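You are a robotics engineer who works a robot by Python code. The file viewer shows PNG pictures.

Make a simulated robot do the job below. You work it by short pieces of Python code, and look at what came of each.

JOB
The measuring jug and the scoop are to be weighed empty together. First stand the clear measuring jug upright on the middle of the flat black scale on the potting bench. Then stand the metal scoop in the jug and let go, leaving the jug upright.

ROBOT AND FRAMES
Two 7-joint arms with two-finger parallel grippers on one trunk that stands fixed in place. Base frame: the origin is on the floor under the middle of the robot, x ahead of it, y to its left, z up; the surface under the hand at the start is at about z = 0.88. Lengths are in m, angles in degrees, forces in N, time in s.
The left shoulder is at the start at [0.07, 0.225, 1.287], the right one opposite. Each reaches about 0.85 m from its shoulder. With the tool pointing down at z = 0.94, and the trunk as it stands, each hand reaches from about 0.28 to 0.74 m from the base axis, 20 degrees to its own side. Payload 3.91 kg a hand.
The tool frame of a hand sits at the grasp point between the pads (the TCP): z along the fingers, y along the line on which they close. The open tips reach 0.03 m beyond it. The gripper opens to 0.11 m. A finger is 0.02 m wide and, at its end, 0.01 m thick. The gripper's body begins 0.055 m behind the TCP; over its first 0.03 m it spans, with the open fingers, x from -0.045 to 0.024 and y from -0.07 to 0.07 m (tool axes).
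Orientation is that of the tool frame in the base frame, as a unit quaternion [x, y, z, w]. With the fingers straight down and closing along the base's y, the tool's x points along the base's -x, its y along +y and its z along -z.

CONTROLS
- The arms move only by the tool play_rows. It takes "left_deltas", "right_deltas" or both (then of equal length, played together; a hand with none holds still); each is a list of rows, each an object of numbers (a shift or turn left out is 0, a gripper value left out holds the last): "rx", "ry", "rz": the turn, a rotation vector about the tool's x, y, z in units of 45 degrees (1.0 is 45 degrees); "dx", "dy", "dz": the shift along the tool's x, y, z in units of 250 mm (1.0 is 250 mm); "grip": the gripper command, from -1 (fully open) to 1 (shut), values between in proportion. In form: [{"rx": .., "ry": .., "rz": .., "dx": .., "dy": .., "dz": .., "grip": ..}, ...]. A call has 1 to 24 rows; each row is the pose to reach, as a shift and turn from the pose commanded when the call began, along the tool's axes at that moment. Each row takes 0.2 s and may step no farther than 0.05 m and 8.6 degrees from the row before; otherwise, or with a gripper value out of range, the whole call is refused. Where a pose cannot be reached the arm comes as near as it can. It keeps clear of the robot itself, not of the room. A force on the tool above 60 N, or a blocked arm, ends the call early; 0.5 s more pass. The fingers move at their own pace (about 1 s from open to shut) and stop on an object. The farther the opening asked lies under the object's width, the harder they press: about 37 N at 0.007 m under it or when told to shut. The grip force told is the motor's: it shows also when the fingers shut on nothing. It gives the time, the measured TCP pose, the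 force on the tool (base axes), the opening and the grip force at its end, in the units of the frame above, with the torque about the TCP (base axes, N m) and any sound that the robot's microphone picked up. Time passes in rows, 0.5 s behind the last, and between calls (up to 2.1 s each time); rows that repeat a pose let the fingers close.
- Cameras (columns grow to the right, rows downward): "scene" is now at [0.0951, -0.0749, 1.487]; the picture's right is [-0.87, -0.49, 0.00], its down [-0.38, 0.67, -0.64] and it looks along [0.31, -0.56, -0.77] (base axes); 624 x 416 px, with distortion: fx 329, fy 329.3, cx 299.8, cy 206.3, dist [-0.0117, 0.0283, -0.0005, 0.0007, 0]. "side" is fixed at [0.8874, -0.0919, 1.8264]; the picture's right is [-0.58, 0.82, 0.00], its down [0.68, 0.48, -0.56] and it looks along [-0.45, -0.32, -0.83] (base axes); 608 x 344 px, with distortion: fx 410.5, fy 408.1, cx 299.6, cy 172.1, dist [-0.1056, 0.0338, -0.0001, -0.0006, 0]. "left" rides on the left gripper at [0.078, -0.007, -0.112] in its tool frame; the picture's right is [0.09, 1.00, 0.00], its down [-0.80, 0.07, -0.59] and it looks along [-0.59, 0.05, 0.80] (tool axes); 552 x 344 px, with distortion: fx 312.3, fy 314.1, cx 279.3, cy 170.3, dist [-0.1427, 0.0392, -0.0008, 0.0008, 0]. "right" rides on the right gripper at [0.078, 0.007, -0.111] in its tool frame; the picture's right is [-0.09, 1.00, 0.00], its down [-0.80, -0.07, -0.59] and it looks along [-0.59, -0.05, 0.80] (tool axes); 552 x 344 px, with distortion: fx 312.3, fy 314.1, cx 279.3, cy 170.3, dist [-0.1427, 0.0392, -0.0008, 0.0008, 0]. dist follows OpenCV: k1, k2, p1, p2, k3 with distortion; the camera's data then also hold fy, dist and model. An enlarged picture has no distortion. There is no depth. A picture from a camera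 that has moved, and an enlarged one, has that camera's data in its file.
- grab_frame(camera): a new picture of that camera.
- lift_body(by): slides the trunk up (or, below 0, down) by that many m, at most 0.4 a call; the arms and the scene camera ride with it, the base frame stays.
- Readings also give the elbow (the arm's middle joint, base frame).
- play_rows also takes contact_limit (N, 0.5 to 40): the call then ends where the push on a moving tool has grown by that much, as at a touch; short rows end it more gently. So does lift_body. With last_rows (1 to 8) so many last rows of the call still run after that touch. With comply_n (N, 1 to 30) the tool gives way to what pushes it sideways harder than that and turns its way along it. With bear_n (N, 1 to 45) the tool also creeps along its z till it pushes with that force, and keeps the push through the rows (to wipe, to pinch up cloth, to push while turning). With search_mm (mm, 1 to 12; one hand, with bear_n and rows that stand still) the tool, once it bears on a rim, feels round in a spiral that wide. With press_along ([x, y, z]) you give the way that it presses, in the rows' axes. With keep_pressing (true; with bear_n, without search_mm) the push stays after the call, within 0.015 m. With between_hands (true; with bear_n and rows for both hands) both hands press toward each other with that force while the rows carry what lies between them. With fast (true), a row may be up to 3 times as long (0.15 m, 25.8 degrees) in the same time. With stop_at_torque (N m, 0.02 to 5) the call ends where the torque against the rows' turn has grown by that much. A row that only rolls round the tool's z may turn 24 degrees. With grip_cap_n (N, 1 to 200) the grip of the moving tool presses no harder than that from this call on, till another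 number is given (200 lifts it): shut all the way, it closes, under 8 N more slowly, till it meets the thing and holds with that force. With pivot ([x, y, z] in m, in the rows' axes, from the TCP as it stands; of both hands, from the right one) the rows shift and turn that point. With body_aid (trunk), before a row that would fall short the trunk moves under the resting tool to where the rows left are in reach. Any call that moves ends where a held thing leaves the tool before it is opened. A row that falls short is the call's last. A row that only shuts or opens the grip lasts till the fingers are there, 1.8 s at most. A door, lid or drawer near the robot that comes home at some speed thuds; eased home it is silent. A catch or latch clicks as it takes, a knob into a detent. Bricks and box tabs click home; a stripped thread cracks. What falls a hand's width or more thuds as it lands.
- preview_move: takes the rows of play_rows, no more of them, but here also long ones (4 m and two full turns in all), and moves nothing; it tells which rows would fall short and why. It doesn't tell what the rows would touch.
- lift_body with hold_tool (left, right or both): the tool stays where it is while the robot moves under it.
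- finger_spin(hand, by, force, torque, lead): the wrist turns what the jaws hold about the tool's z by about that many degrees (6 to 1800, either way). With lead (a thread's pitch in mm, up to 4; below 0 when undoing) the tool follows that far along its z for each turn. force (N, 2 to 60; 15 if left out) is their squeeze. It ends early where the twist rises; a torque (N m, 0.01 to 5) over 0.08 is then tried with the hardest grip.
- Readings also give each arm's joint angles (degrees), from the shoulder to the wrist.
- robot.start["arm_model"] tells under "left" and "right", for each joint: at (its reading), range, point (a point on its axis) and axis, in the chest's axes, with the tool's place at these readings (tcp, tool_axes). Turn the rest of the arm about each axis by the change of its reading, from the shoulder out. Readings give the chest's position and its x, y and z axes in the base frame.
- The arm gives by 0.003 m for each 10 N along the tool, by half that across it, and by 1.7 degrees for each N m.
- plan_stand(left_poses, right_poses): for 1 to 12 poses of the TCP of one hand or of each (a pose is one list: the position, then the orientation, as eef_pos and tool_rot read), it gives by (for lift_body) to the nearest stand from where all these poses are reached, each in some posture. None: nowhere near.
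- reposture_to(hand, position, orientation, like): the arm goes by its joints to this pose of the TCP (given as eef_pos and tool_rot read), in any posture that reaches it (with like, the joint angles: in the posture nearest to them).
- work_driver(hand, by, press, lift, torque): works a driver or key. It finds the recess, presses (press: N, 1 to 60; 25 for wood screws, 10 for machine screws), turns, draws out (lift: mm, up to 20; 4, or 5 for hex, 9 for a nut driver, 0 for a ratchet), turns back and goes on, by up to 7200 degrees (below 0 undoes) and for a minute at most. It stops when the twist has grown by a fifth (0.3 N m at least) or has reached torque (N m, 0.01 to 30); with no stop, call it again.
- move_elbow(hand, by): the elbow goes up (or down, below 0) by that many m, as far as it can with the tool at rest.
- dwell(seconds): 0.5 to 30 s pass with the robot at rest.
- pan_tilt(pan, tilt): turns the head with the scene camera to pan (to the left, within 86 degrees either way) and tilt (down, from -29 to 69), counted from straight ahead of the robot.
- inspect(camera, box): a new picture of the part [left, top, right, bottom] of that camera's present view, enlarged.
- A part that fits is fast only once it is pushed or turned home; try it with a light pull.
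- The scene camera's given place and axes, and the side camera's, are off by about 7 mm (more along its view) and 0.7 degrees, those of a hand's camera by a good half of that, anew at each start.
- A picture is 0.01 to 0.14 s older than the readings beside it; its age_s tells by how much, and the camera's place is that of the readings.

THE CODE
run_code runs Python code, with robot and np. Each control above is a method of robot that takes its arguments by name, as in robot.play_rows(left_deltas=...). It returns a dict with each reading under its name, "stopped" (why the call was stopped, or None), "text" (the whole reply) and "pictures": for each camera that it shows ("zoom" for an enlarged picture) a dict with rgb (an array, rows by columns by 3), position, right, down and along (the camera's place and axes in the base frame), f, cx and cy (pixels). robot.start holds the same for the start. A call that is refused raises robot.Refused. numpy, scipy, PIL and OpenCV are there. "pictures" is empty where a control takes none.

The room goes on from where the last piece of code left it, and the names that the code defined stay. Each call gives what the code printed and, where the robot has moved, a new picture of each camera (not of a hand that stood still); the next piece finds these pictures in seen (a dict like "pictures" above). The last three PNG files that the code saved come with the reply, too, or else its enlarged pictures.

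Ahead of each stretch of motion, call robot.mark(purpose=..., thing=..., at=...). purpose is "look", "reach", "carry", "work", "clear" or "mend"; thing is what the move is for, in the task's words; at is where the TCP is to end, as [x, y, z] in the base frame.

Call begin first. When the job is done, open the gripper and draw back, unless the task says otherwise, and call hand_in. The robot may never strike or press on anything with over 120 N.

Request:
begin()

```text
The code runs in /workdir/runs/start0.
time_s: 0.0
left_eef_pos: [0.5117, -0.0313, 1.2789]
left_tool_rot: [-0.001, 1.0, 0.0, 0.0]
left_ft_force: [0.6, 0.0, 0.2]
left_wrist_torque: [0.01, 0.0, 0.03]
left_width: 0.1102
left_gripper_force: 0.0
left_joint angles: [139.6, -10.1, -124.8, 60.4, -83.8, 62.5, 147.7]
left_elbow: [0.2686, 0.1594, 1.5024]
right_eef_pos: [0.3924, -0.4909, 1.2855]
right_tool_rot: [0.0, 1.0, 0.001, 0.0]
right_ft_force: [0.0, 0.1, 0.3]
right_wrist_torque: [-0.03, 0.0, -0.01]
right_width: 0.1098
right_gripper_force: 0.1
right_joint angles: [-2.1, 142.8, -2.3, 90.0, -83.9, 52.7, 93.0]
right_elbow: [0.097, -0.4055, 1.5272]
trunk travel left (down, up): [-0.782, 0.158]
chest position: [0.0041, -0.0029, 1.2865]
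chest axes: [[1.0, 0.0, -0.0036], [0.0, 1.0, 0.0022], [0.0036, -0.0022, 1.0]]
head pan, tilt: [-60.9, 50.3]
at 0 s; pictures: scene, right, left, side
```

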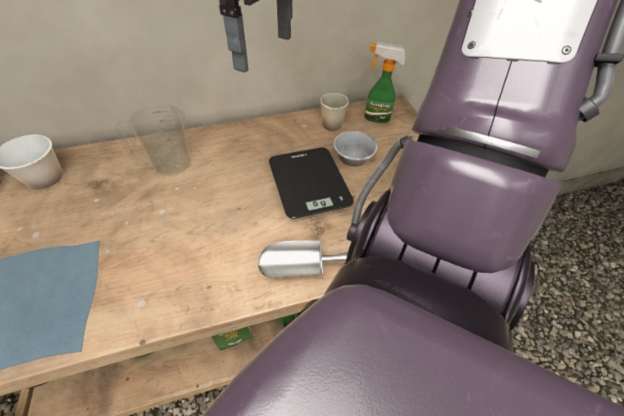

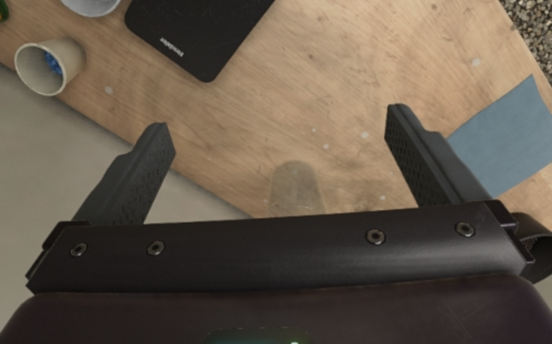

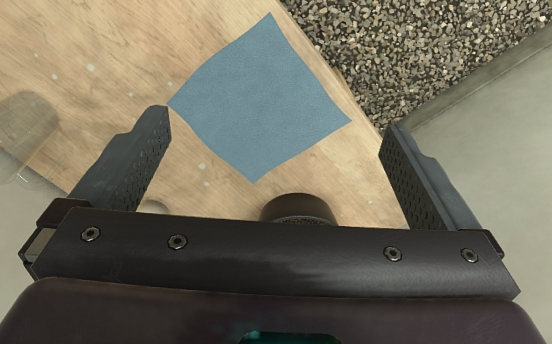

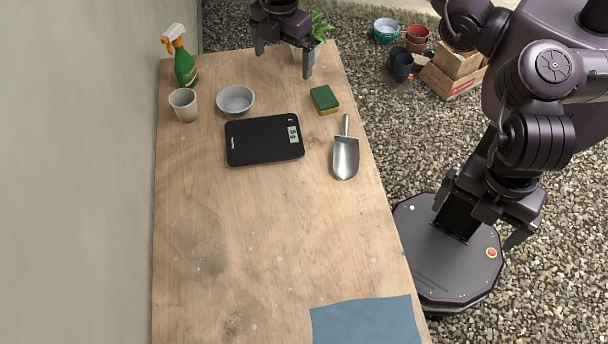

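```python
import json
from PIL import Image
s=robot.start
print(s.keys())
for k,p in s['pictures'].items():
    print(k,{a:b for a,b in p.items() if a!='rgb'})
print(s['arm_model'])
z1=robot.inspect(camera='side',box=[150,185,260,295])
z2=robot.inspect(camera='scene',box=[110,90,210,190])
z3=robot.inspect(camera='side',box=[300,100,390,190])
for z in (z1,z2,z3):
    p=z['pictures']['zoom']; print({a:b for a,b in p.items() if a!='rgb'},p['rgb'].shape)
```

```text
dict_keys(['stopped', 'text', 'time_s', 'left_eef_pos', 'left_tool_rot', 'left_ft_force', 'left_wrist_torque', 'left_width', 'left_gripper_force', 'left_joint angles', 'left_elbow', 'right_eef_pos', 'right_tool_rot', 'right_ft_force', 'right_wrist_torque', 'right_width', 'right_gripper_force', 'right_joint angles', 'right_elbow', 'trunk travel left (down, up)', 'chest position', 'chest axes', 'head pan, tilt', 'pictures', 'arm_model'])
scene {'position': array([ 0.0951, -0.0749,  1.487 ]), 'right': array([-0.8738, -0.4862,  0.002 ]), 'down': array([-0.3765,  0.674 , -0.6356]), 'along': array([ 0.3076, -0.5562, -0.772 ]), 'f': 329.0, 'cx': 299.8, 'cy': 206.3, 'fy': 329.3, 'dist': array([-0.0117,  0.0283, -0.0005,  0.0007,  0.    ]), 'model': 'radial', 'age_s': 0.015}
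right {'position': array([ 0.3144, -0.4833,  1.3983]), 'right': array([0.0887, 0.996 , 0.0026]), 'down': array([ 0.8016, -0.0728,  0.5934]), 'along': array([ 0.5912, -0.0505, -0.805 ]), 'f': 312.3, 'cx': 279.3, 'cy': 170.3, 'fy': 314.1, 'dist': array([-0.1427,  0.0392, -0.0008,  0.0008,  0.    ]), 'model': 'radial', 'age_s': 0.017}
left {'position': array([ 0.4341, -0.0385,  1.3921]), 'right': array([-8.780e-02,  9.962e-01,  3.000e-04]), 'down': array([0.8007, 0.0704, 0.5949]), 'along': array([ 0.5925,  0.0524, -0.8039]), 'f': 312.3, 'cx': 279.3, 'cy': 170.3, 'fy': 314.1, 'dist': array([-0.1427,  0.0392, -0.0008,  0.0008,  0.    ]), 'model': 'radial', 'age_s': 0.021}
side {'position': array([ 0.8874, -0.0919,  1.8264]), 'right': array([-0.5784,  0.8158,  0.    ]), 'down': array([ 0.6783,  0.481 , -0.5555]), 'along': array([-0.4531, -0.3213, -0.8315]), 'f': 410.5, 'cx': 299.6, 'cy': 172.1, 'fy': 408.1, 'dist': array([-1.056e-01,  3.380e-02, -1.000e-04, -6.000e-04,  0.000e+00]), 'model': 'radial', 'age_s': 0.103}
{'left': {'at': [139.56, -10.06, -124.76, 60.4, -83.81, 62.52, 147.7], 'range': [[-66.0, 170.0], [-23.0, 147.0], [-147.0, 147.0], [2.0, 144.0], [-84.0, 84.0], [-115.0, 115.0], [-172.0, 172.0]], 'point': [[0.0654, 0.1579, 0.0001], [0.0654, 0.2279, -0.0001], [0.1226, 0.2123, 0.0676], [0.263, 0.1598, 0.216], [0.4451, -0.0603, 0.2217], [0.5016, -0.0249, 0.1874], [0.502, -0.0251, 0.1324]], 'axis': [[0.0, -1.0, 0.0022], [-0.7634, 0.0015, 0.6459], [-0.636, 0.1729, -0.752], [0.6915, 0.5604, -0.4559], [-0.3838, -0.2497, -0.889], [-0.5339, 0.8455, -0.007], [-0.0072, 0.0037, 1.0]], 'slides': [False, False, False, False, False, False, False], 'tcp': [0.503, -0.0256, -0.0026], 'tool_axes': [[-1.0, 0.0005, -0.0072], [0.0005, 1.0, -0.0037], [0.0072, -0.0037, -1.0]]}, 'right': {'at':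 [-2.12, 142.84, -2.31, 89.99, -83.92, 52.71, 92.99], 'range': [[-66.0, 170.0], [-23.0, 147.0], [-147.0, 147.0], [2.0, 144.0], [-84.0, 84.0], [-115.0, 115.0], [-172.0, 172.0]], 'point': [[0.0654, -0.1521, 0.0008], [0.0654, -0.2221, 0.0009], [0.0678, -0.2763, 0.0727], [0.0933, -0.4034, 0.2391], [0.3782, -0.4247, 0.2387], [0.3816, -0.4845, 0.1935], [0.382, -0.4847, 0.1385]], 'axis': [[0.0, -1.0, 0.0022], [-0.9994, 0.0001, 0.0334], [0.0266, -0.6023, 0.7979], [0.0605, 0.7976, 0.6001], [0.0265, -0.6023, 0.7979], [0.9986, 0.0522, 0.0063], [0.0065, -0.0035, -1.0]], 'slides': [False, False, False, False, False, False, False], 'tcp': [0.3829, -0.4851, 0.0035], 'tool_axes': [[-1.0, 0.0, -0.0065], [0.0, 1.0, -0.0035], [0.0065, -0.0035, -1.0]]}}
{'position': array([ 0.8874, -0.0919,  1.8264]), 'right': array([-0.5784,  0.8158,  0.    ]), 'down': array([ 0.6783,  0.481 , -0.5555]), 'along': array([-0.4531, -0.3213, -0.8315]), 'f': 1250.4, 'cx': 597.2, 'cy': -39.6, 'age_s': 0.103} (346, 608, 3)
{'position': array([ 0.0951, -0.0749,  1.487 ]), 'right': array([-0.8738, -0.4862,  0.002 ]), 'down': array([-0.3765,  0.674 , -0.6356]), 'along': array([ 0.3076, -0.5562, -0.772 ]), 'f': 1361.2, 'cx': 891.2, 'cy': 481.0, 'age_s': 0.015} (414, 624, 3)
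{'position': array([ 0.8874, -0.0919,  1.8264]), 'right': array([-0.5784,  0.8158,  0.    ]), 'down': array([ 0.6783,  0.481 , -0.5555]), 'along': array([-0.4531, -0.3213, -0.8315]), 'f': 1554.0, 'cx': 130.5, 'cy': 276.9, 'age_s': 0.103} (346, 608, 3)
at 0 s; pictures: 002_zoom.png, 003_zoom.png, 004_zoom.png
```

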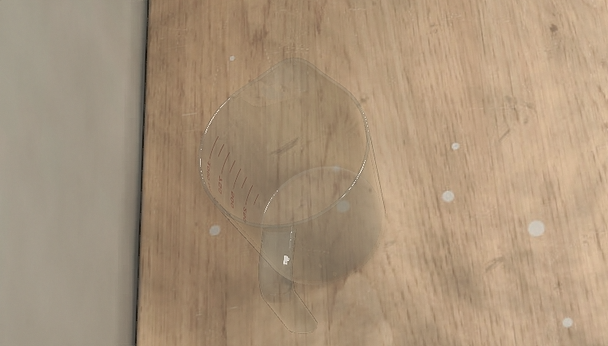

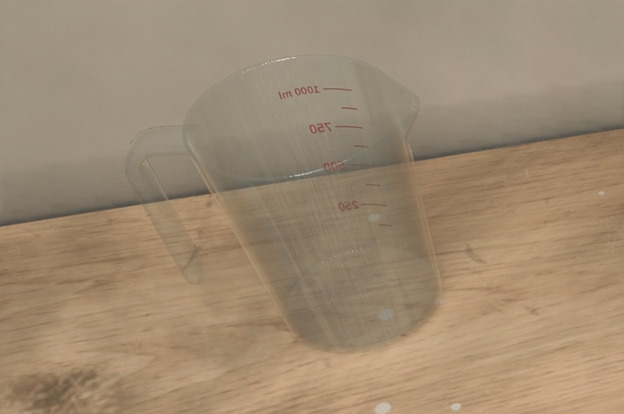

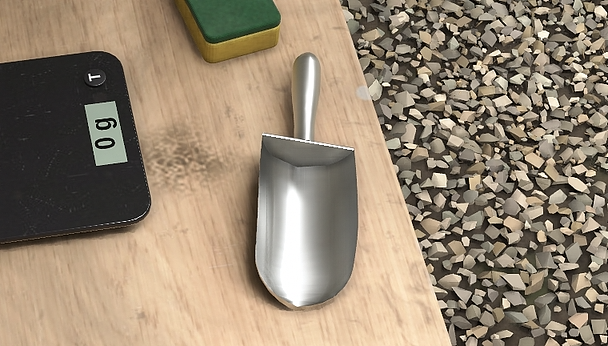

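```python
import cv2
from scipy.spatial.transform import Rotation as R, Slerp
def ray(p,u,v):
    f=p['f'];fy=p.get('fy',f)
    if p.get('dist') is not None:
        K=np.array([[f,0,p['cx']],[0,fy,p['cy']],[0,0,1]])
        x,y=cv2.undistortPoints(np.array([[[u,v]]],float),K,np.array(p['dist']))[0,0]
    else: x,y=(u-p['cx'])/f,(v-p['cy'])/fy
    d=x*p['right']+y*p['down']+p['along']
    return np.array(p['position']),d/np.linalg.norm(d)
def onz(p,u,v,z):
    o,d=ray(p,u,v);return o+d*(z-o[2])/d[2]
def proj(p,X):
    X=np.atleast_2d(X)-p['position']
    c=np.stack([X@p['right'],X@p['down'],X@p['along']],1)
    f=p['f'];fy=p.get('fy',f)
    K=np.array([[f,0,p['cx']],[0,fy,p['cy']],[0,0,1]])
    d=np.array(p['dist']) if p.get('dist') is not None else np.zeros(5)
    return cv2.projectPoints(c,np.zeros(3),np.zeros(3),K,d)[0][:,0]
def tri(*obs):
    A=np.zeros((3,3));b=np.zeros(3);rs=[]
    for p,u,v in obs:
        o,d=ray(p,u,v);M=np.eye(3)-np.outer(d,d);A+=M;b+=M@o;rs.append((o,M))
    X=np.linalg.solve(A,b)
    return X,[round(float(np.linalg.norm(M@(X-o))),4) for o,M in rs]
np.set_printoptions(precision=4,suppress=True)
Z1,Z2,Z3=[z['pictures']['zoom'] for z in (z1,z2,z3)]
def zoom(cam,box): return robot.inspect(camera=cam,box=box)['pictures']['zoom']
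def save(p,name,k=2,enh=False):
    im=p['rgb'] if isinstance(p,dict) else p
    im=cv2.resize(im,None,fx=k,fy=k,interpolation=cv2.INTER_CUBIC)
    if enh:
        f=im.astype(float);lo,hi=np.percentile(f,1),np.percentile(f,99.7)
        im=np.clip((f-lo)/(hi-lo)*255,0,255).astype(np.uint8)
    Image.fromarray(im).save(name)
Z4=zoom('side',[210,100,320,180]);Z5=zoom('scene',[250,135,375,225]);Z6=zoom('scene',[245,220,365,300])
save(Z4,'a.png');save(Z5,'b.png');save(Z6,'c.png')
```

```text
at 0 s; pictures: a.png, b.png, c.png
```

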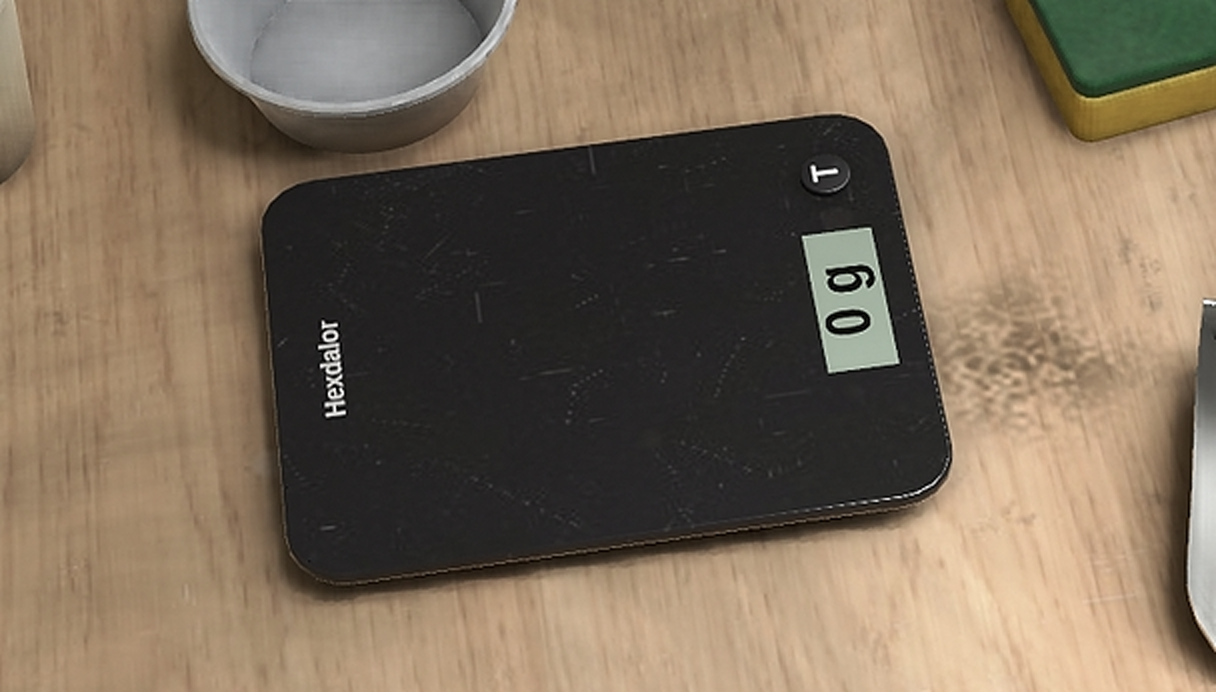

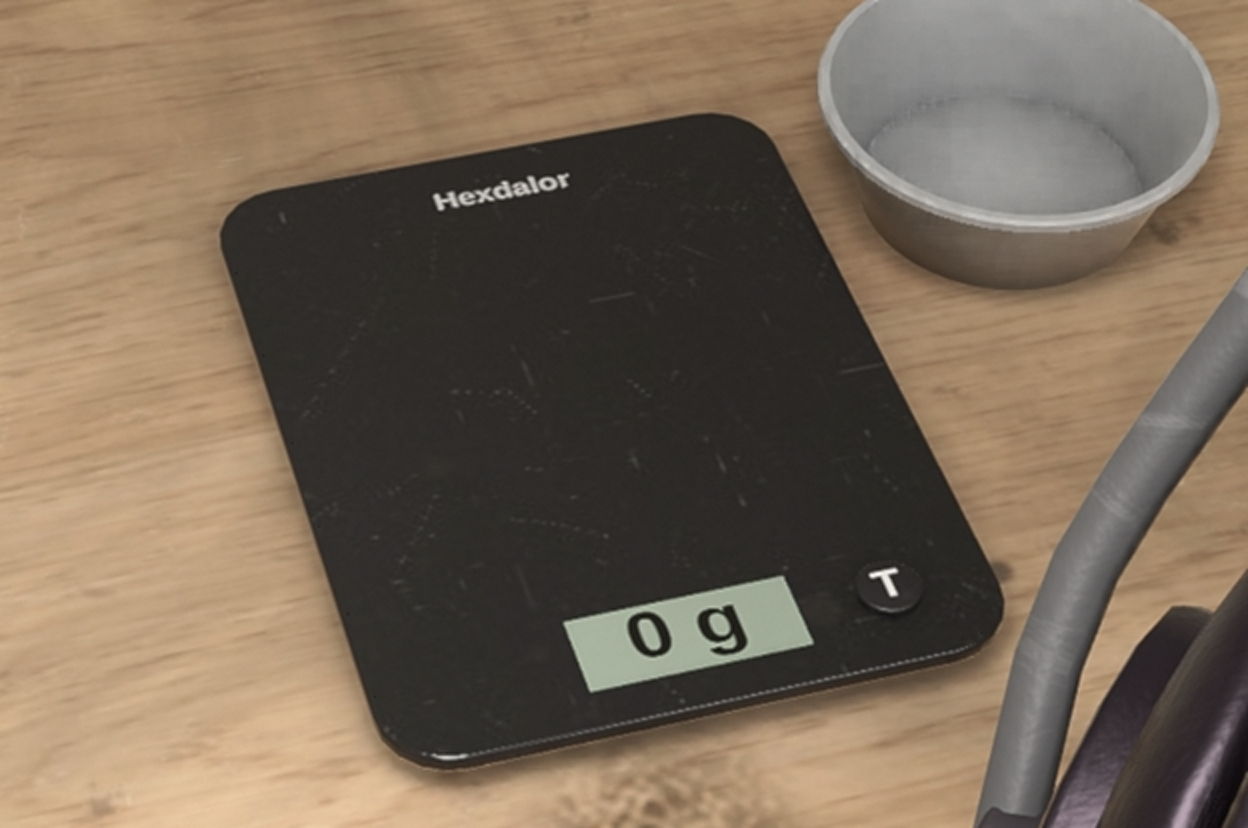

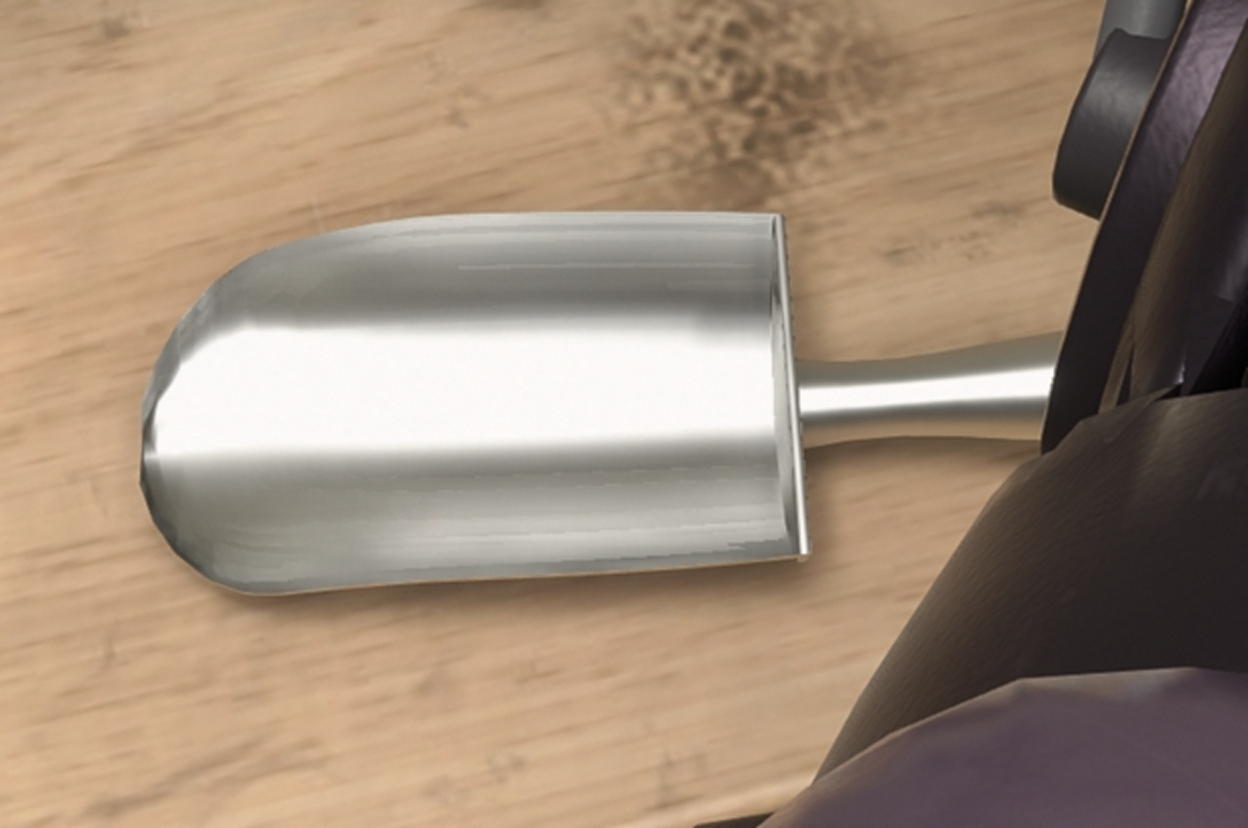

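```python
def h(p,u,v,k=2): return (p,(u+.5)/k-.5,(v+.5)/k-.5)
prs={'disp TL':((828,373),(564,622)),'disp TR':((802,236),(783,575)),'disp BR':((871,228),(813,644)),'disp BL':((900,364),(590,692)),'T':((825,173),(886,582)),'H':((336,413),(438,201)),'r':((329,322),(568,179))}
for k,(a,b) in prs.items(): print(k,tri(h(Z4,*a),h(Z5,*b)))
print('scoop back corners',tri((Z3,262,135),h(Z6,780,215)),tri((Z3,354,149),h(Z6,806,553)))
print('scoop tip',tri((Z3,298,307),h(Z6,143,455)))
print('spots',tri((Z1,343,205),(Z2,386,315)),tri((Z1,215,231),(Z2,374,217)),tri((Z1,455,146),(Z2,456,407)),tri((Z1,448,196),(Z2,383,408)))
Z7=zoom('side',[165,195,240,290]);Z8=zoom('scene',[112,98,200,180]);Z9=zoom('right',[250,145,345,220])
save(Z7,'a.png',2,True);save(Z8,'b.png',2,True);save(Z9,'c.png',2,True)
```

```text
disp TL (array([ 0.3208, -0.521 ,  0.9025]), [0.0068, 0.0068])
disp TR (array([ 0.279 , -0.5625,  0.9028]), [0.0071, 0.0071])
disp BR (array([ 0.2623, -0.5454,  0.9027]), [0.0071, 0.0071])
disp BL (array([ 0.3041, -0.5035,  0.903 ]), [0.0067, 0.0067])
T (array([ 0.2539, -0.5709,  0.9059]), [0.0073, 0.0073])
H (array([ 0.4282, -0.6436,  0.9017]), [0.0071, 0.0071])
r (array([ 0.4003, -0.6707,  0.9013]), [0.0072, 0.0072])
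scoop back corners (array([ 0.2387, -0.4281,  0.9237]), [0.0061, 0.0061]) (array([ 0.2028, -0.3687,  0.914 ]), [0.0059, 0.0059])
scoop tip (array([ 0.3319, -0.3348,  0.8916]), [0.0057, 0.0057])
spots (array([ 0.6855, -0.4799,  0.8828]), [0.0061, 0.0061]) (array([ 0.7603, -0.549 ,  0.8822]), [0.0053, 0.0053]) (array([ 0.5932, -0.4396,  0.8828]), [0.0058, 0.0058]) (array([ 0.6306, -0.4168,  0.8832]), [0.0054, 0.0054])
at 0 s; pictures: a.png, b.png, c.png
```

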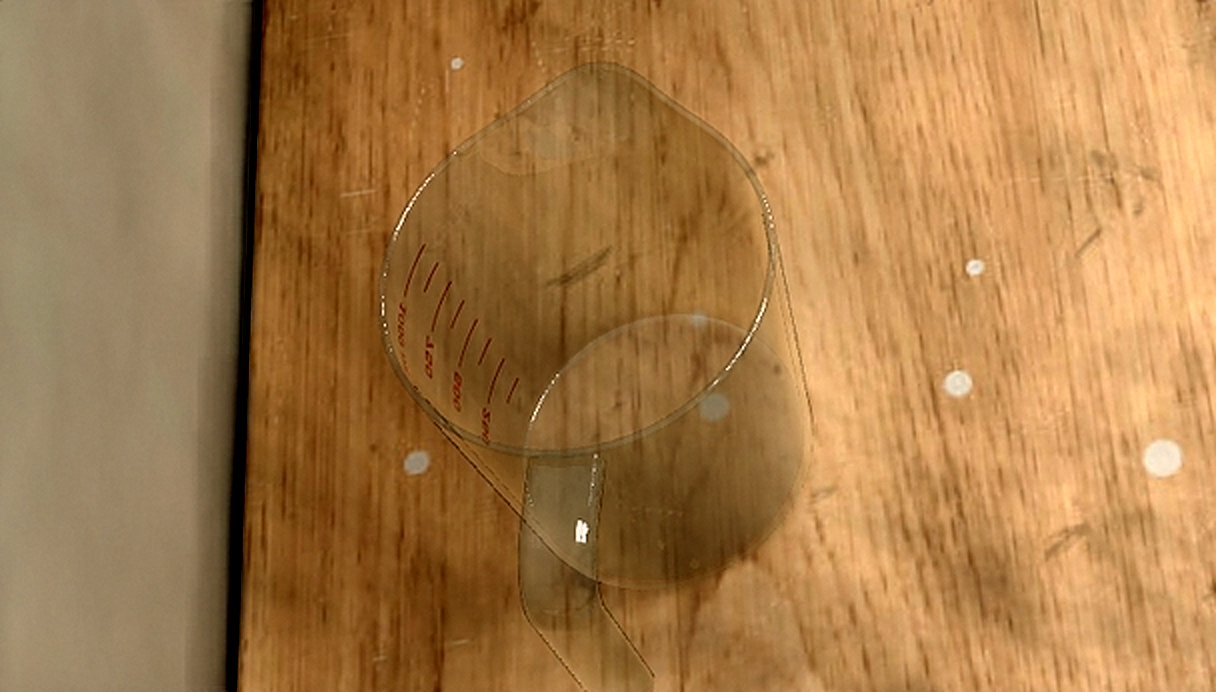

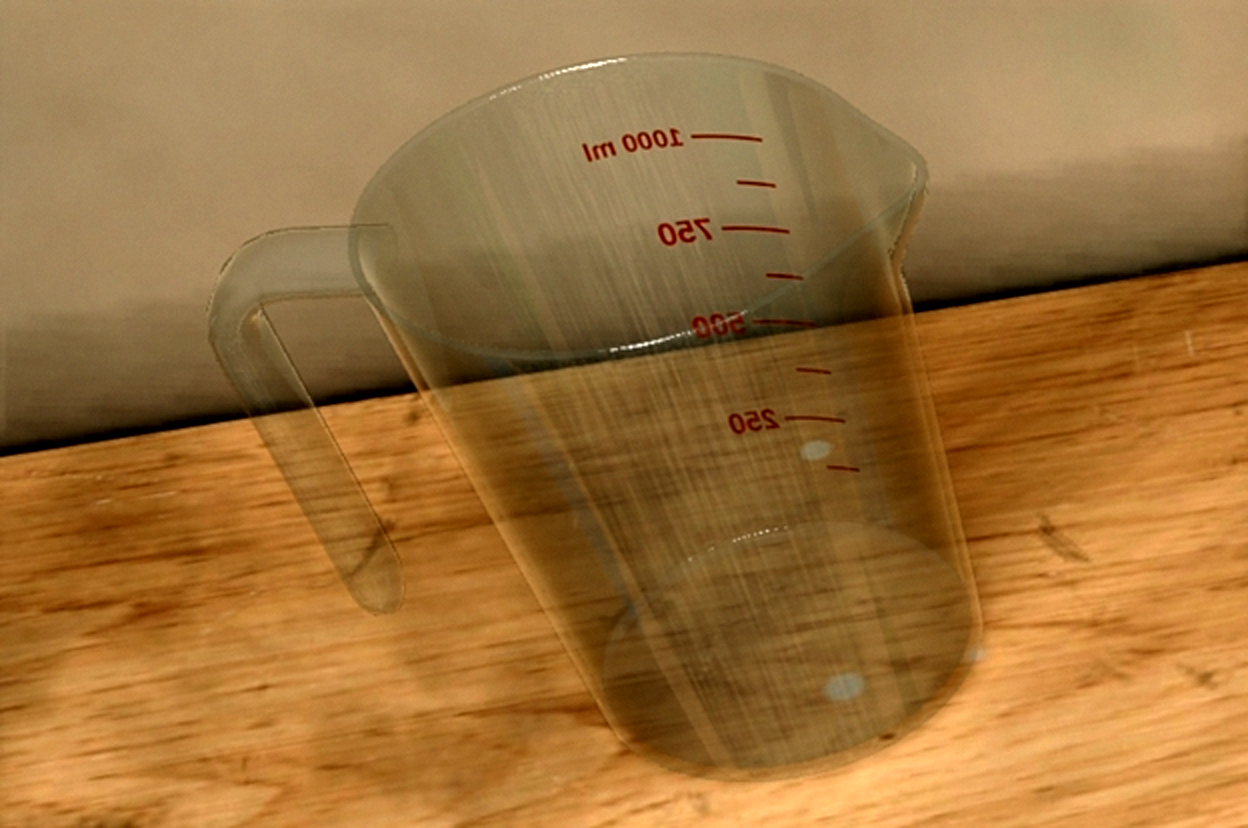

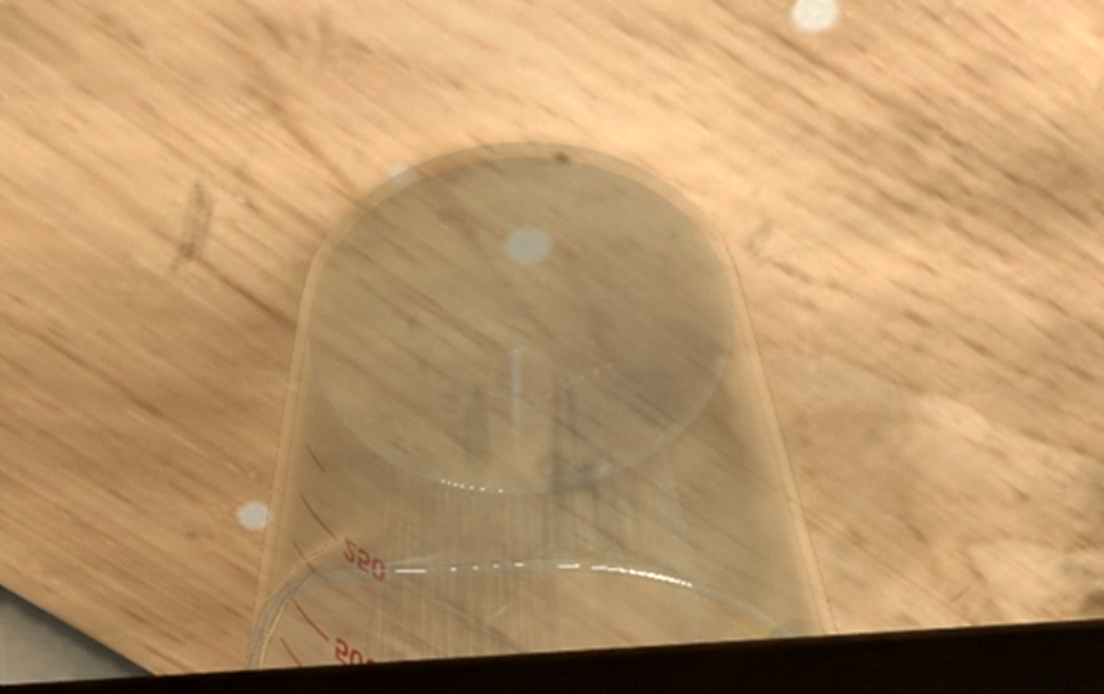

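```python
Z10=zoom('right',[90,0,290,125]);Z11=zoom('right',[270,80,430,210]);Z12=zoom('left',[0,30,200,190])
save(Z10,'a.png');save(Z11,'b.png');save(Z12,'c.png')
```

```text
at 0 s; pictures: a.png, b.png, c.png
```

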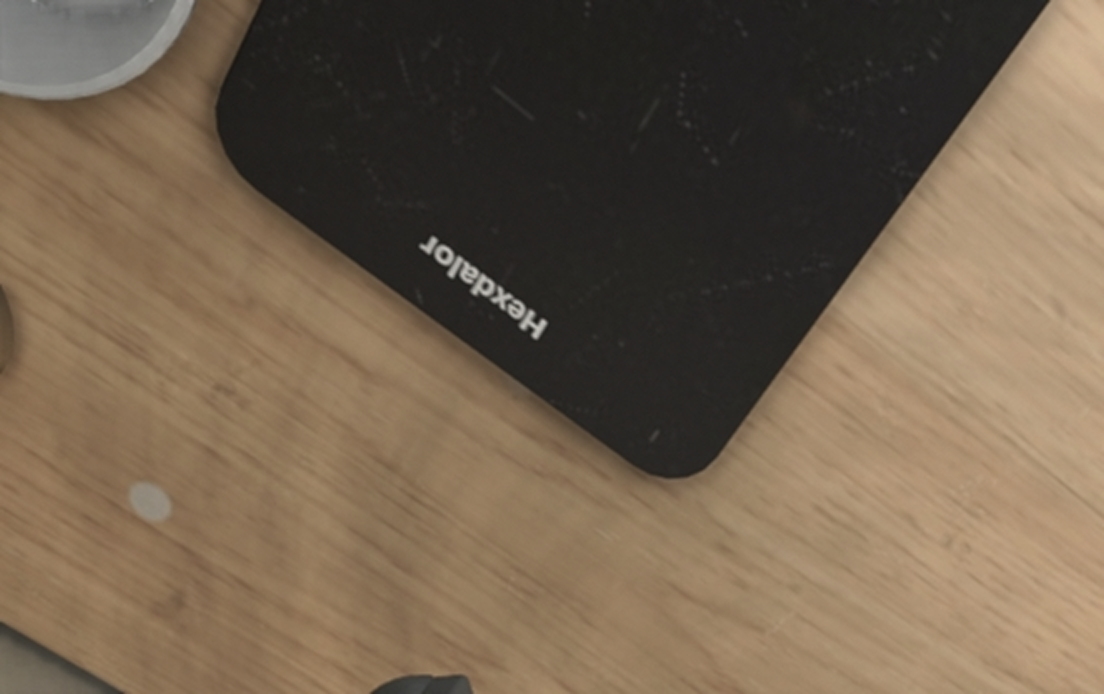

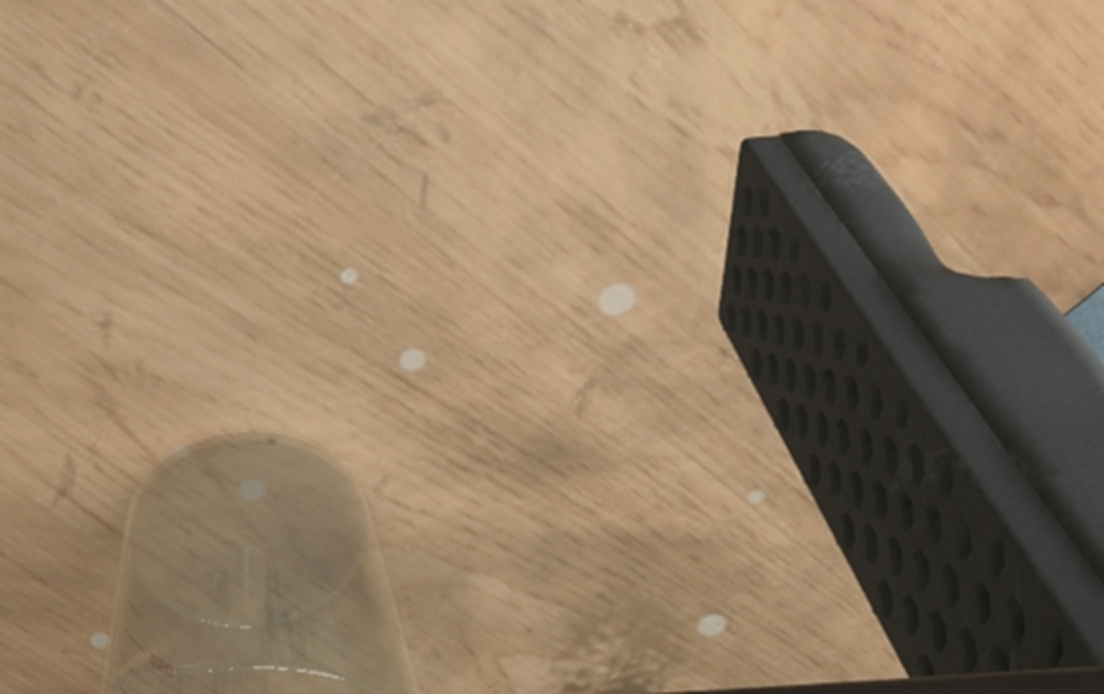

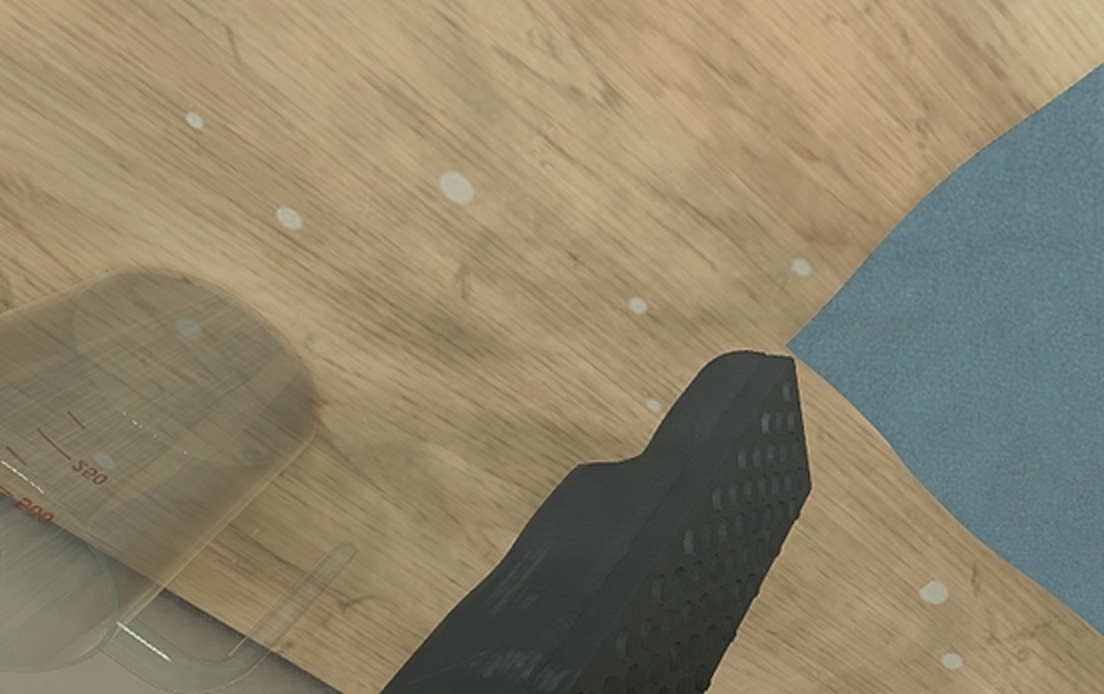

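```python
Z13=zoom('scene',[200,0,320,80]);Z14=zoom('side',[235,10,335,85]);Z15=zoom('side',[420,170,550,260])
save(Z13,'a.png');save(Z14,'b.png');save(Z15,'c.png')
```

```text
at 0 s; pictures: a.png, b.png, c.png
```

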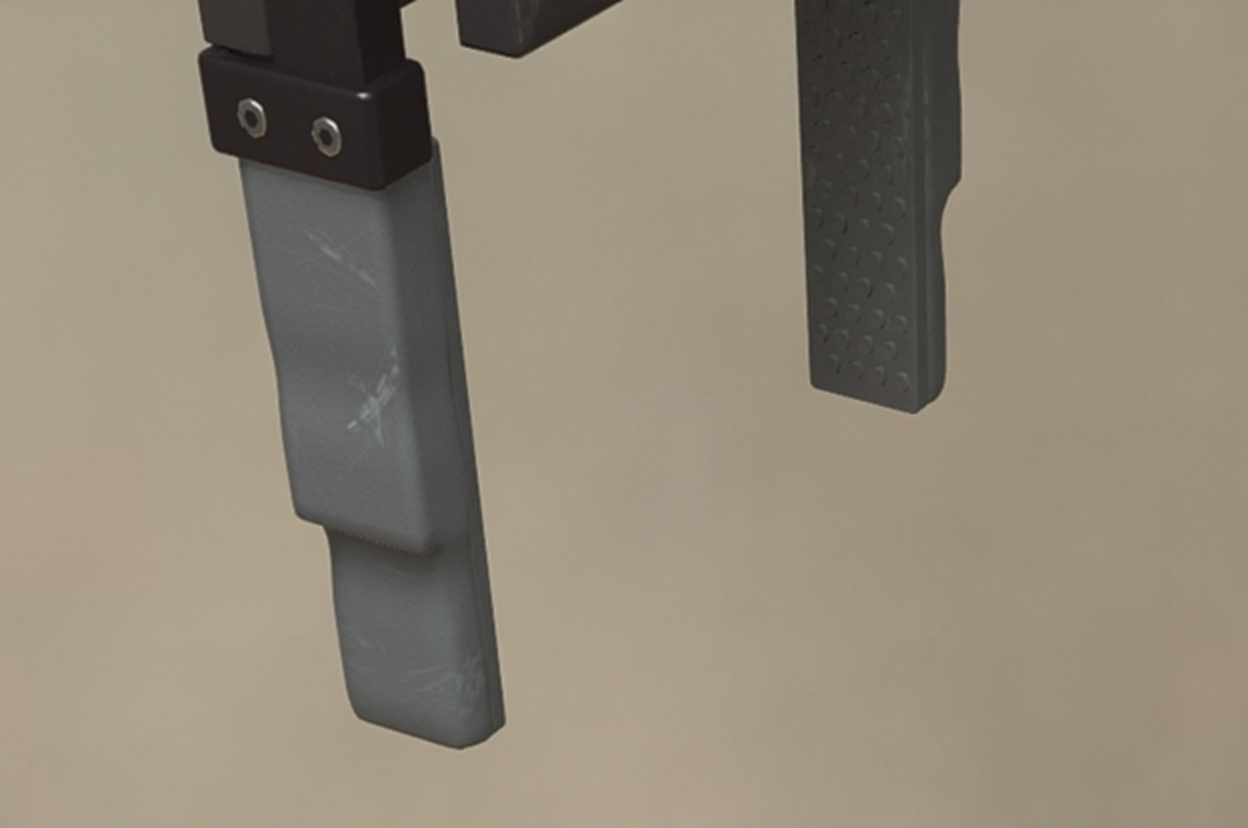

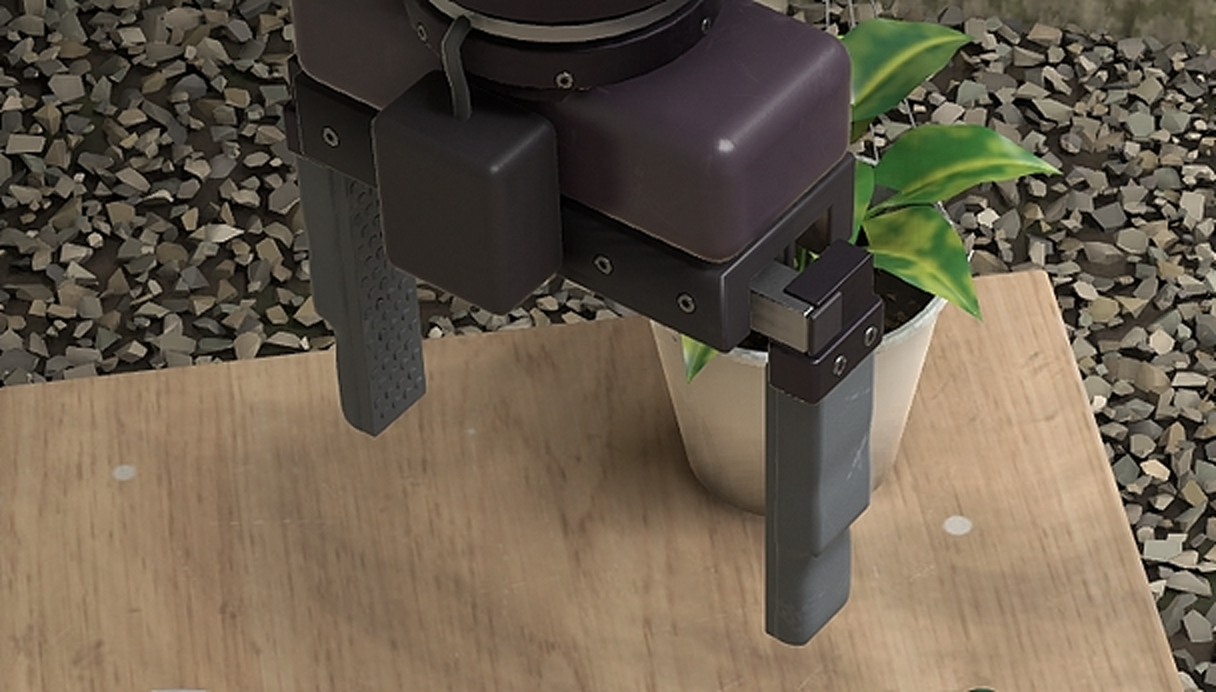

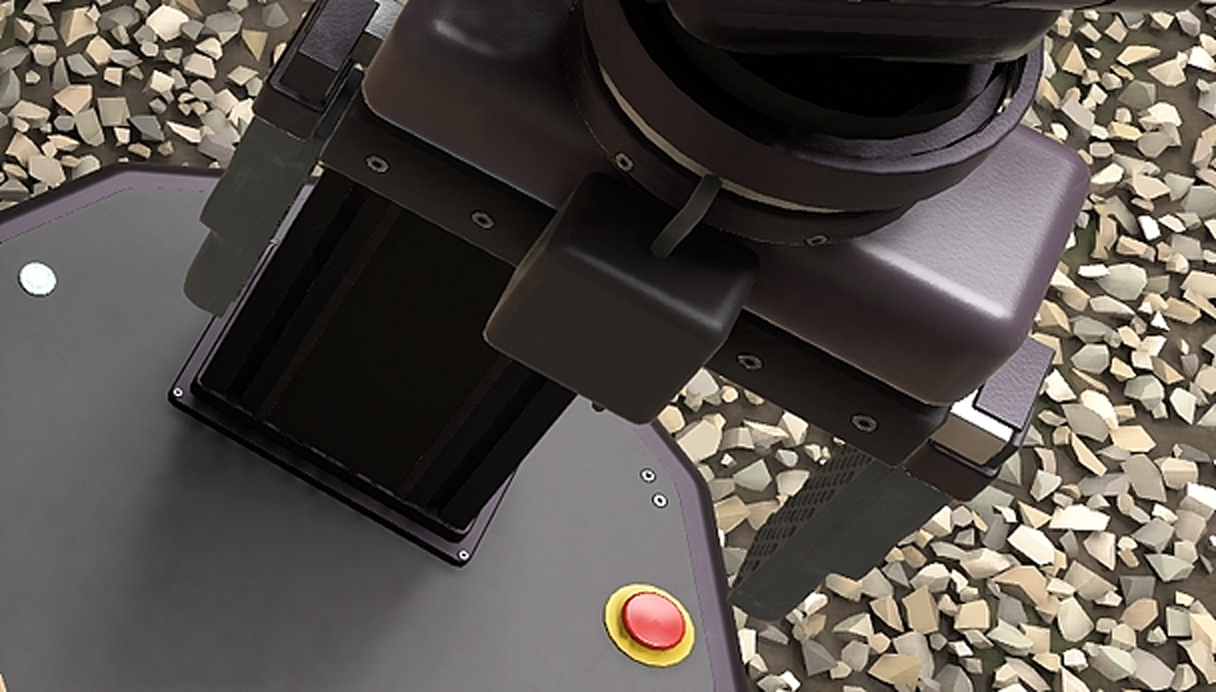

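```python
from scipy.optimize import least_squares
def tp(hand,v,st=s): return np.array(st[hand+'_eef_pos'])+R.from_quat(st[hand+'_tool_rot']).apply(v)
P0=s['pictures']
known=[('scene',h(Z13,812,386),('right',[-1,-1])),('scene',h(Z13,917,413),('right',[1,-1])),('scene',h(Z13,505,724),('right',[1,1])),
('side',h(Z14,375,436),('right',[-1,-1])),('side',h(Z14,426,393),('right',[1,-1])),('side',h(Z14,766,632),('right',[-1,1])),
('side',h(Z15,221,316),('left',[-1,-1])),('side',h(Z15,730,601),('left',[-1,1])),
('right',h(Z11,742,140),('right',[1,1])),('right',h(Z11,719,318),('right',[-1,1])),('right',h(Z10,468,676),('right',[1,-1])),
('left',h(Z12,794,357),('left',[1,-1])),('left',h(Z12,811,490),('left',[-1,-1]))]
pts={k:[('side',h(Z4,*a)),('scene',h(Z5,*b))] for k,(a,b) in prs.items()}
pts['H'].append(('right',h(Z10,543,329)));pts['r'].append(('right',h(Z10,426,243)))
pts['s1']=[('side',h(Z7,713,406)),('scene',h(Z8,844,686)),('right',h(Z11,251,490)),('left',h(Z12,188,327))]
pts['s2']=[('side',h(Z7,416,462)),('scene',h(Z8,816,450)),('right',h(Z11,99,641)),('left',h(Z12,103,461))]
pts['s3']=[('side',h(Z7,975,267)),('scene',(Z2,456,407)),('right',h(Z11,349,275)),('left',h(Z12,194,120))]
pts['s4']=[('side',h(Z7,958,383)),('scene',(Z2,383,408)),('right',h(Z11,412,359)),('left',h(Z12,289,217))]
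pts['s5']=[('side',h(Z7,1162,457)),('right',h(Z11,617,299)),('left',h(Z12,456,187))]
cams=['scene','side','right','left'];names=list(pts)
def corr(p,c):
    M=np.stack([p['right'],p['down'],p['along']],1)
    M2=M@R.from_rotvec(c[3:]).as_matrix()
    q=dict(p);q['position']=p['position']+M@c[:3];q['right'],q['down'],q['along']=M2.T
    return q
def ang(p,u,v,X):
    o,d=ray(p,u,v);e=(X-o)/np.linalg.norm(X-o);return e-d
def res(x):
    C={c:x[6*i:6*i+6] for i,c in enumerate(cams)};r=[]
    fx,fy,fz=x[24:27]
    for c,(p,u,v),(hd,sg) in known: r+=list(ang(corr(p,C[c]),u,v,tp(hd,[sg[0]*fx,sg[1]*fy,fz]))/(0.003 if c in('left','right') else 0.002))
    for i,n in enumerate(names):
        for c,(p,u,v) in pts[n]: r+=list(ang(corr(p,C[c]),u,v,x[28+3*i:31+3*i])/0.0007)
        if n[0]=='s': r.append((x[30+3*i]-x[27])/0.0005)
    for c in cams:
        k=1 if c in('scene','side') else .55
        r+=list(C[c][:3]/(0.005*k))+list(C[c][3:]/(np.radians(.5)*k))
    r+=[(fx-.01)/.001,(fy-.055)/.0005,(fz-.03)/.002]
    return np.array(r)
x0=np.r_[np.zeros(24),.01,.055,.03,.88,np.concatenate([tri(*[o for c,o in pts[n]])[0] for n in names])]
sol=least_squares(res,x0,x_scale=.01);x=sol.x
print(sol.cost,np.abs(sol.fun).max(),x[24:28])
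CC={c:x[6*i:6*i+6] for i,c in enumerate(cams)}
for c in cams: print(c,CC[c][:3],np.degrees(CC[c][3:]))
for i,n in enumerate(names): print(n,x[28+3*i:31+3*i])
```

```text
10.710961586100463 1.6201843526094464 [0.0096 0.0556 0.0288 0.8831]
scene [-0.0038 -0.0081 -0.0021] [ 0.2767  0.1967 -0.3514]
side [-0.0016  0.0067 -0.0053] [-0.1464 -0.1944 -0.0198]
right [ 0.0005 -0.0001  0.0019] [ 0.1543 -0.0241 -0.1992]
left [ 0.0005 -0.0029  0.0016] [-0.3095  0.1756 -0.2101]
disp TL [ 0.3296 -0.5262  0.902 ]
disp TR [ 0.2875 -0.568   0.9027]
disp BR [ 0.2707 -0.551   0.9023]
disp BL [ 0.3128 -0.5089  0.9023]
T [ 0.2623 -0.5765  0.9058]
H [ 0.4375 -0.6477  0.9032]
r [ 0.4099 -0.6759  0.9026]
s1 [ 0.6967 -0.4838  0.883 ]
s2 [ 0.7712 -0.5531  0.8832]
s3 [ 0.6033 -0.4432  0.883 ]
s4 [ 0.641  -0.4203  0.883 ]
s5 [ 0.6215 -0.3459  0.8831]
at 0 s; pictures: none, as the robot has not moved
```

```python
def C_(cam,p): return corr(p,CC[cam])
z1,z3,z4,z7=[C_('side',p) for p in (Z1,Z3,Z4,Z7)];z2,z5,z6,z8=[C_('scene',p) for p in (Z2,Z5,Z6,Z8)];z9=C_('right',Z9);z12=C_('left',Z12)
TZ=0.883
rim=[h(z7,*a) for a in [(433,175),(400,225),(384,300),(392,355),(420,402),(470,440),(560,455),(640,433),(715,384),(750,335),(772,260),(765,200)]]+[h(z8,*a) for a in [(490,96),(560,70),(620,59),(690,55),(420,137),(368,195),(353,250),(385,308),(450,343),(540,356),(620,350),(690,333)]]
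def cf(obs,z=None):
    def f(x): return [np.linalg.norm(onz(*o,x[2] if z is None else z)[:2]-x[:2])-x[3] for o in obs]
    r=least_squares(f,[.71,-.48,1.0,.05]);return r.x,np.abs(r.fun).max()
print('rim',cf(rim))
bot=[h(z7,*a) for a in [(535,410),(560,372),(610,332),(680,315),(750,333),(805,440),(790,505),(730,568),(650,588),(560,550)]]+[h(z8,*a) for a in [(690,560),(740,538),(790,527),(860,522),(930,550),(972,620),(890,735),(760,768),(650,745)]]+[h(z9,*a) for a in [(440,481),(500,491),(620,472),(700,405),(735,315),(530,157),(310,330),(350,425)]]
print('bot',cf(bot))
print('spout',tri(h(z7,603,63),h(z8,927,172)))
print('handle end',tri((z1,305,333),h(z8,385,610),h(z12,350,546)))
print('handle root',tri(h(z7,529,457),h(z8,390,226)),tri(h(z7,604,457),h(z8,365,294)))
print('handle knee',tri(h(z7,523,600),h(z8,245,245)))
# scale edges
def line(a,b): return np.cross(np.r_[a[:2],1],np.r_[b[:2],1])
def corners(p,es,z):
    L=[line(onz(*h(p,*a),z),onz(*h(p,*b),z)) for a,b in es]
    c=[np.cross(L[i],L[(i+1)%4]) for i in range(4)];return np.array([k[:2]/k[2] for k in c])
c1=corners(z4,[((320,180),(810,116)),((889,160),(949,450)),((900,497),(360,576)),((287,535),(262,240))],.9025)
c2=corners(z5,[((280,189),(690,114)),((780,155),(998,585)),((950,650),(480,753)),((375,710),(223,255))],.9025)
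print(c1,c1.mean(0),c2,c2.mean(0))
print('scoop back corners',tri((z3,262,135),h(z6,780,215)),tri((z3,354,149),h(z6,806,553)))
print('scoop tip',tri((z3,298,307),h(z6,143,455)))
sd=C_('side',P0['side'])
print('bench',[onz(sd,*a,TZ) for a in [(160,59),(335,40),(430,340),(152,340)]])
for n,a,z in [('sponge',(324,98),.91),('bowl',(235,98),.93),('cup',(183,97),.97),('spray',(187,80),.89),('plant',(305,58),.89)]: print(n,onz(sd,*a,z))
Z16=zoom('side',[320,108,372,165]);save(Z16,'a.png')
Z17=zoom('side',[320,128,372,185]);save(Z17,'b.png')
Z18=zoom('side',[170,235,230,292]);save(Z18,'c.png',2,True)
```

```text
rim (array([ 0.7177, -0.4863,  1.027 ,  0.0586]), np.float64(0.0009879244890333982))
bot (array([ 0.718 , -0.4861,  0.8867,  0.0482]), np.float64(0.002510949544534541))
spout (array([ 0.6611, -0.5294,  1.0275]), [0.0006, 0.0006])
handle end (array([ 0.7922, -0.4287,  0.9104]), [0.001, 0.0006, 0.0015])
handle root (array([ 0.7683, -0.4606,  1.0175]), [0.0003, 0.0003]) (array([ 0.7557, -0.4418,  1.0161]), [0.0016, 0.0016])
handle knee (array([ 0.799 , -0.4384,  1.0116]), [0.0035, 0.0035])
[[ 0.2247 -0.5811]
 [ 0.344  -0.4637]
 [ 0.4984 -0.6152]
 [ 0.379  -0.7344]] [ 0.3615 -0.5986] [[ 0.3779 -0.7338]
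 [ 0.2253 -0.5805]
 [ 0.3424 -0.4628]
 [ 0.4961 -0.6146]] [ 0.3604 -0.5979]
scoop back corners (array([ 0.2467, -0.4334,  0.9219]), [0.0005, 0.0005]) (array([ 0.2102, -0.3742,  0.9107]), [0.0004, 0.0004])
scoop tip (array([ 0.3406, -0.3394,  0.8887]), [0.0002, 0.0002])
bench [array([ 0.2802, -1.1243,  0.883 ]), array([-0.1511, -0.6815,  0.883 ]), array([0.5845, 0.0422, 0.883 ]), array([ 0.9427, -0.4601,  0.883 ])]
sponge [ 0.134  -0.5418  0.91  ]
bowl [ 0.3046 -0.7503  0.93  ]
cup [ 0.4144 -0.8483  0.97  ]
spray [ 0.3064 -0.9637  0.89  ]
plant [-0.0025 -0.7083  0.89  ]
at 0 s; pictures: a.png, b.png, c.png
```

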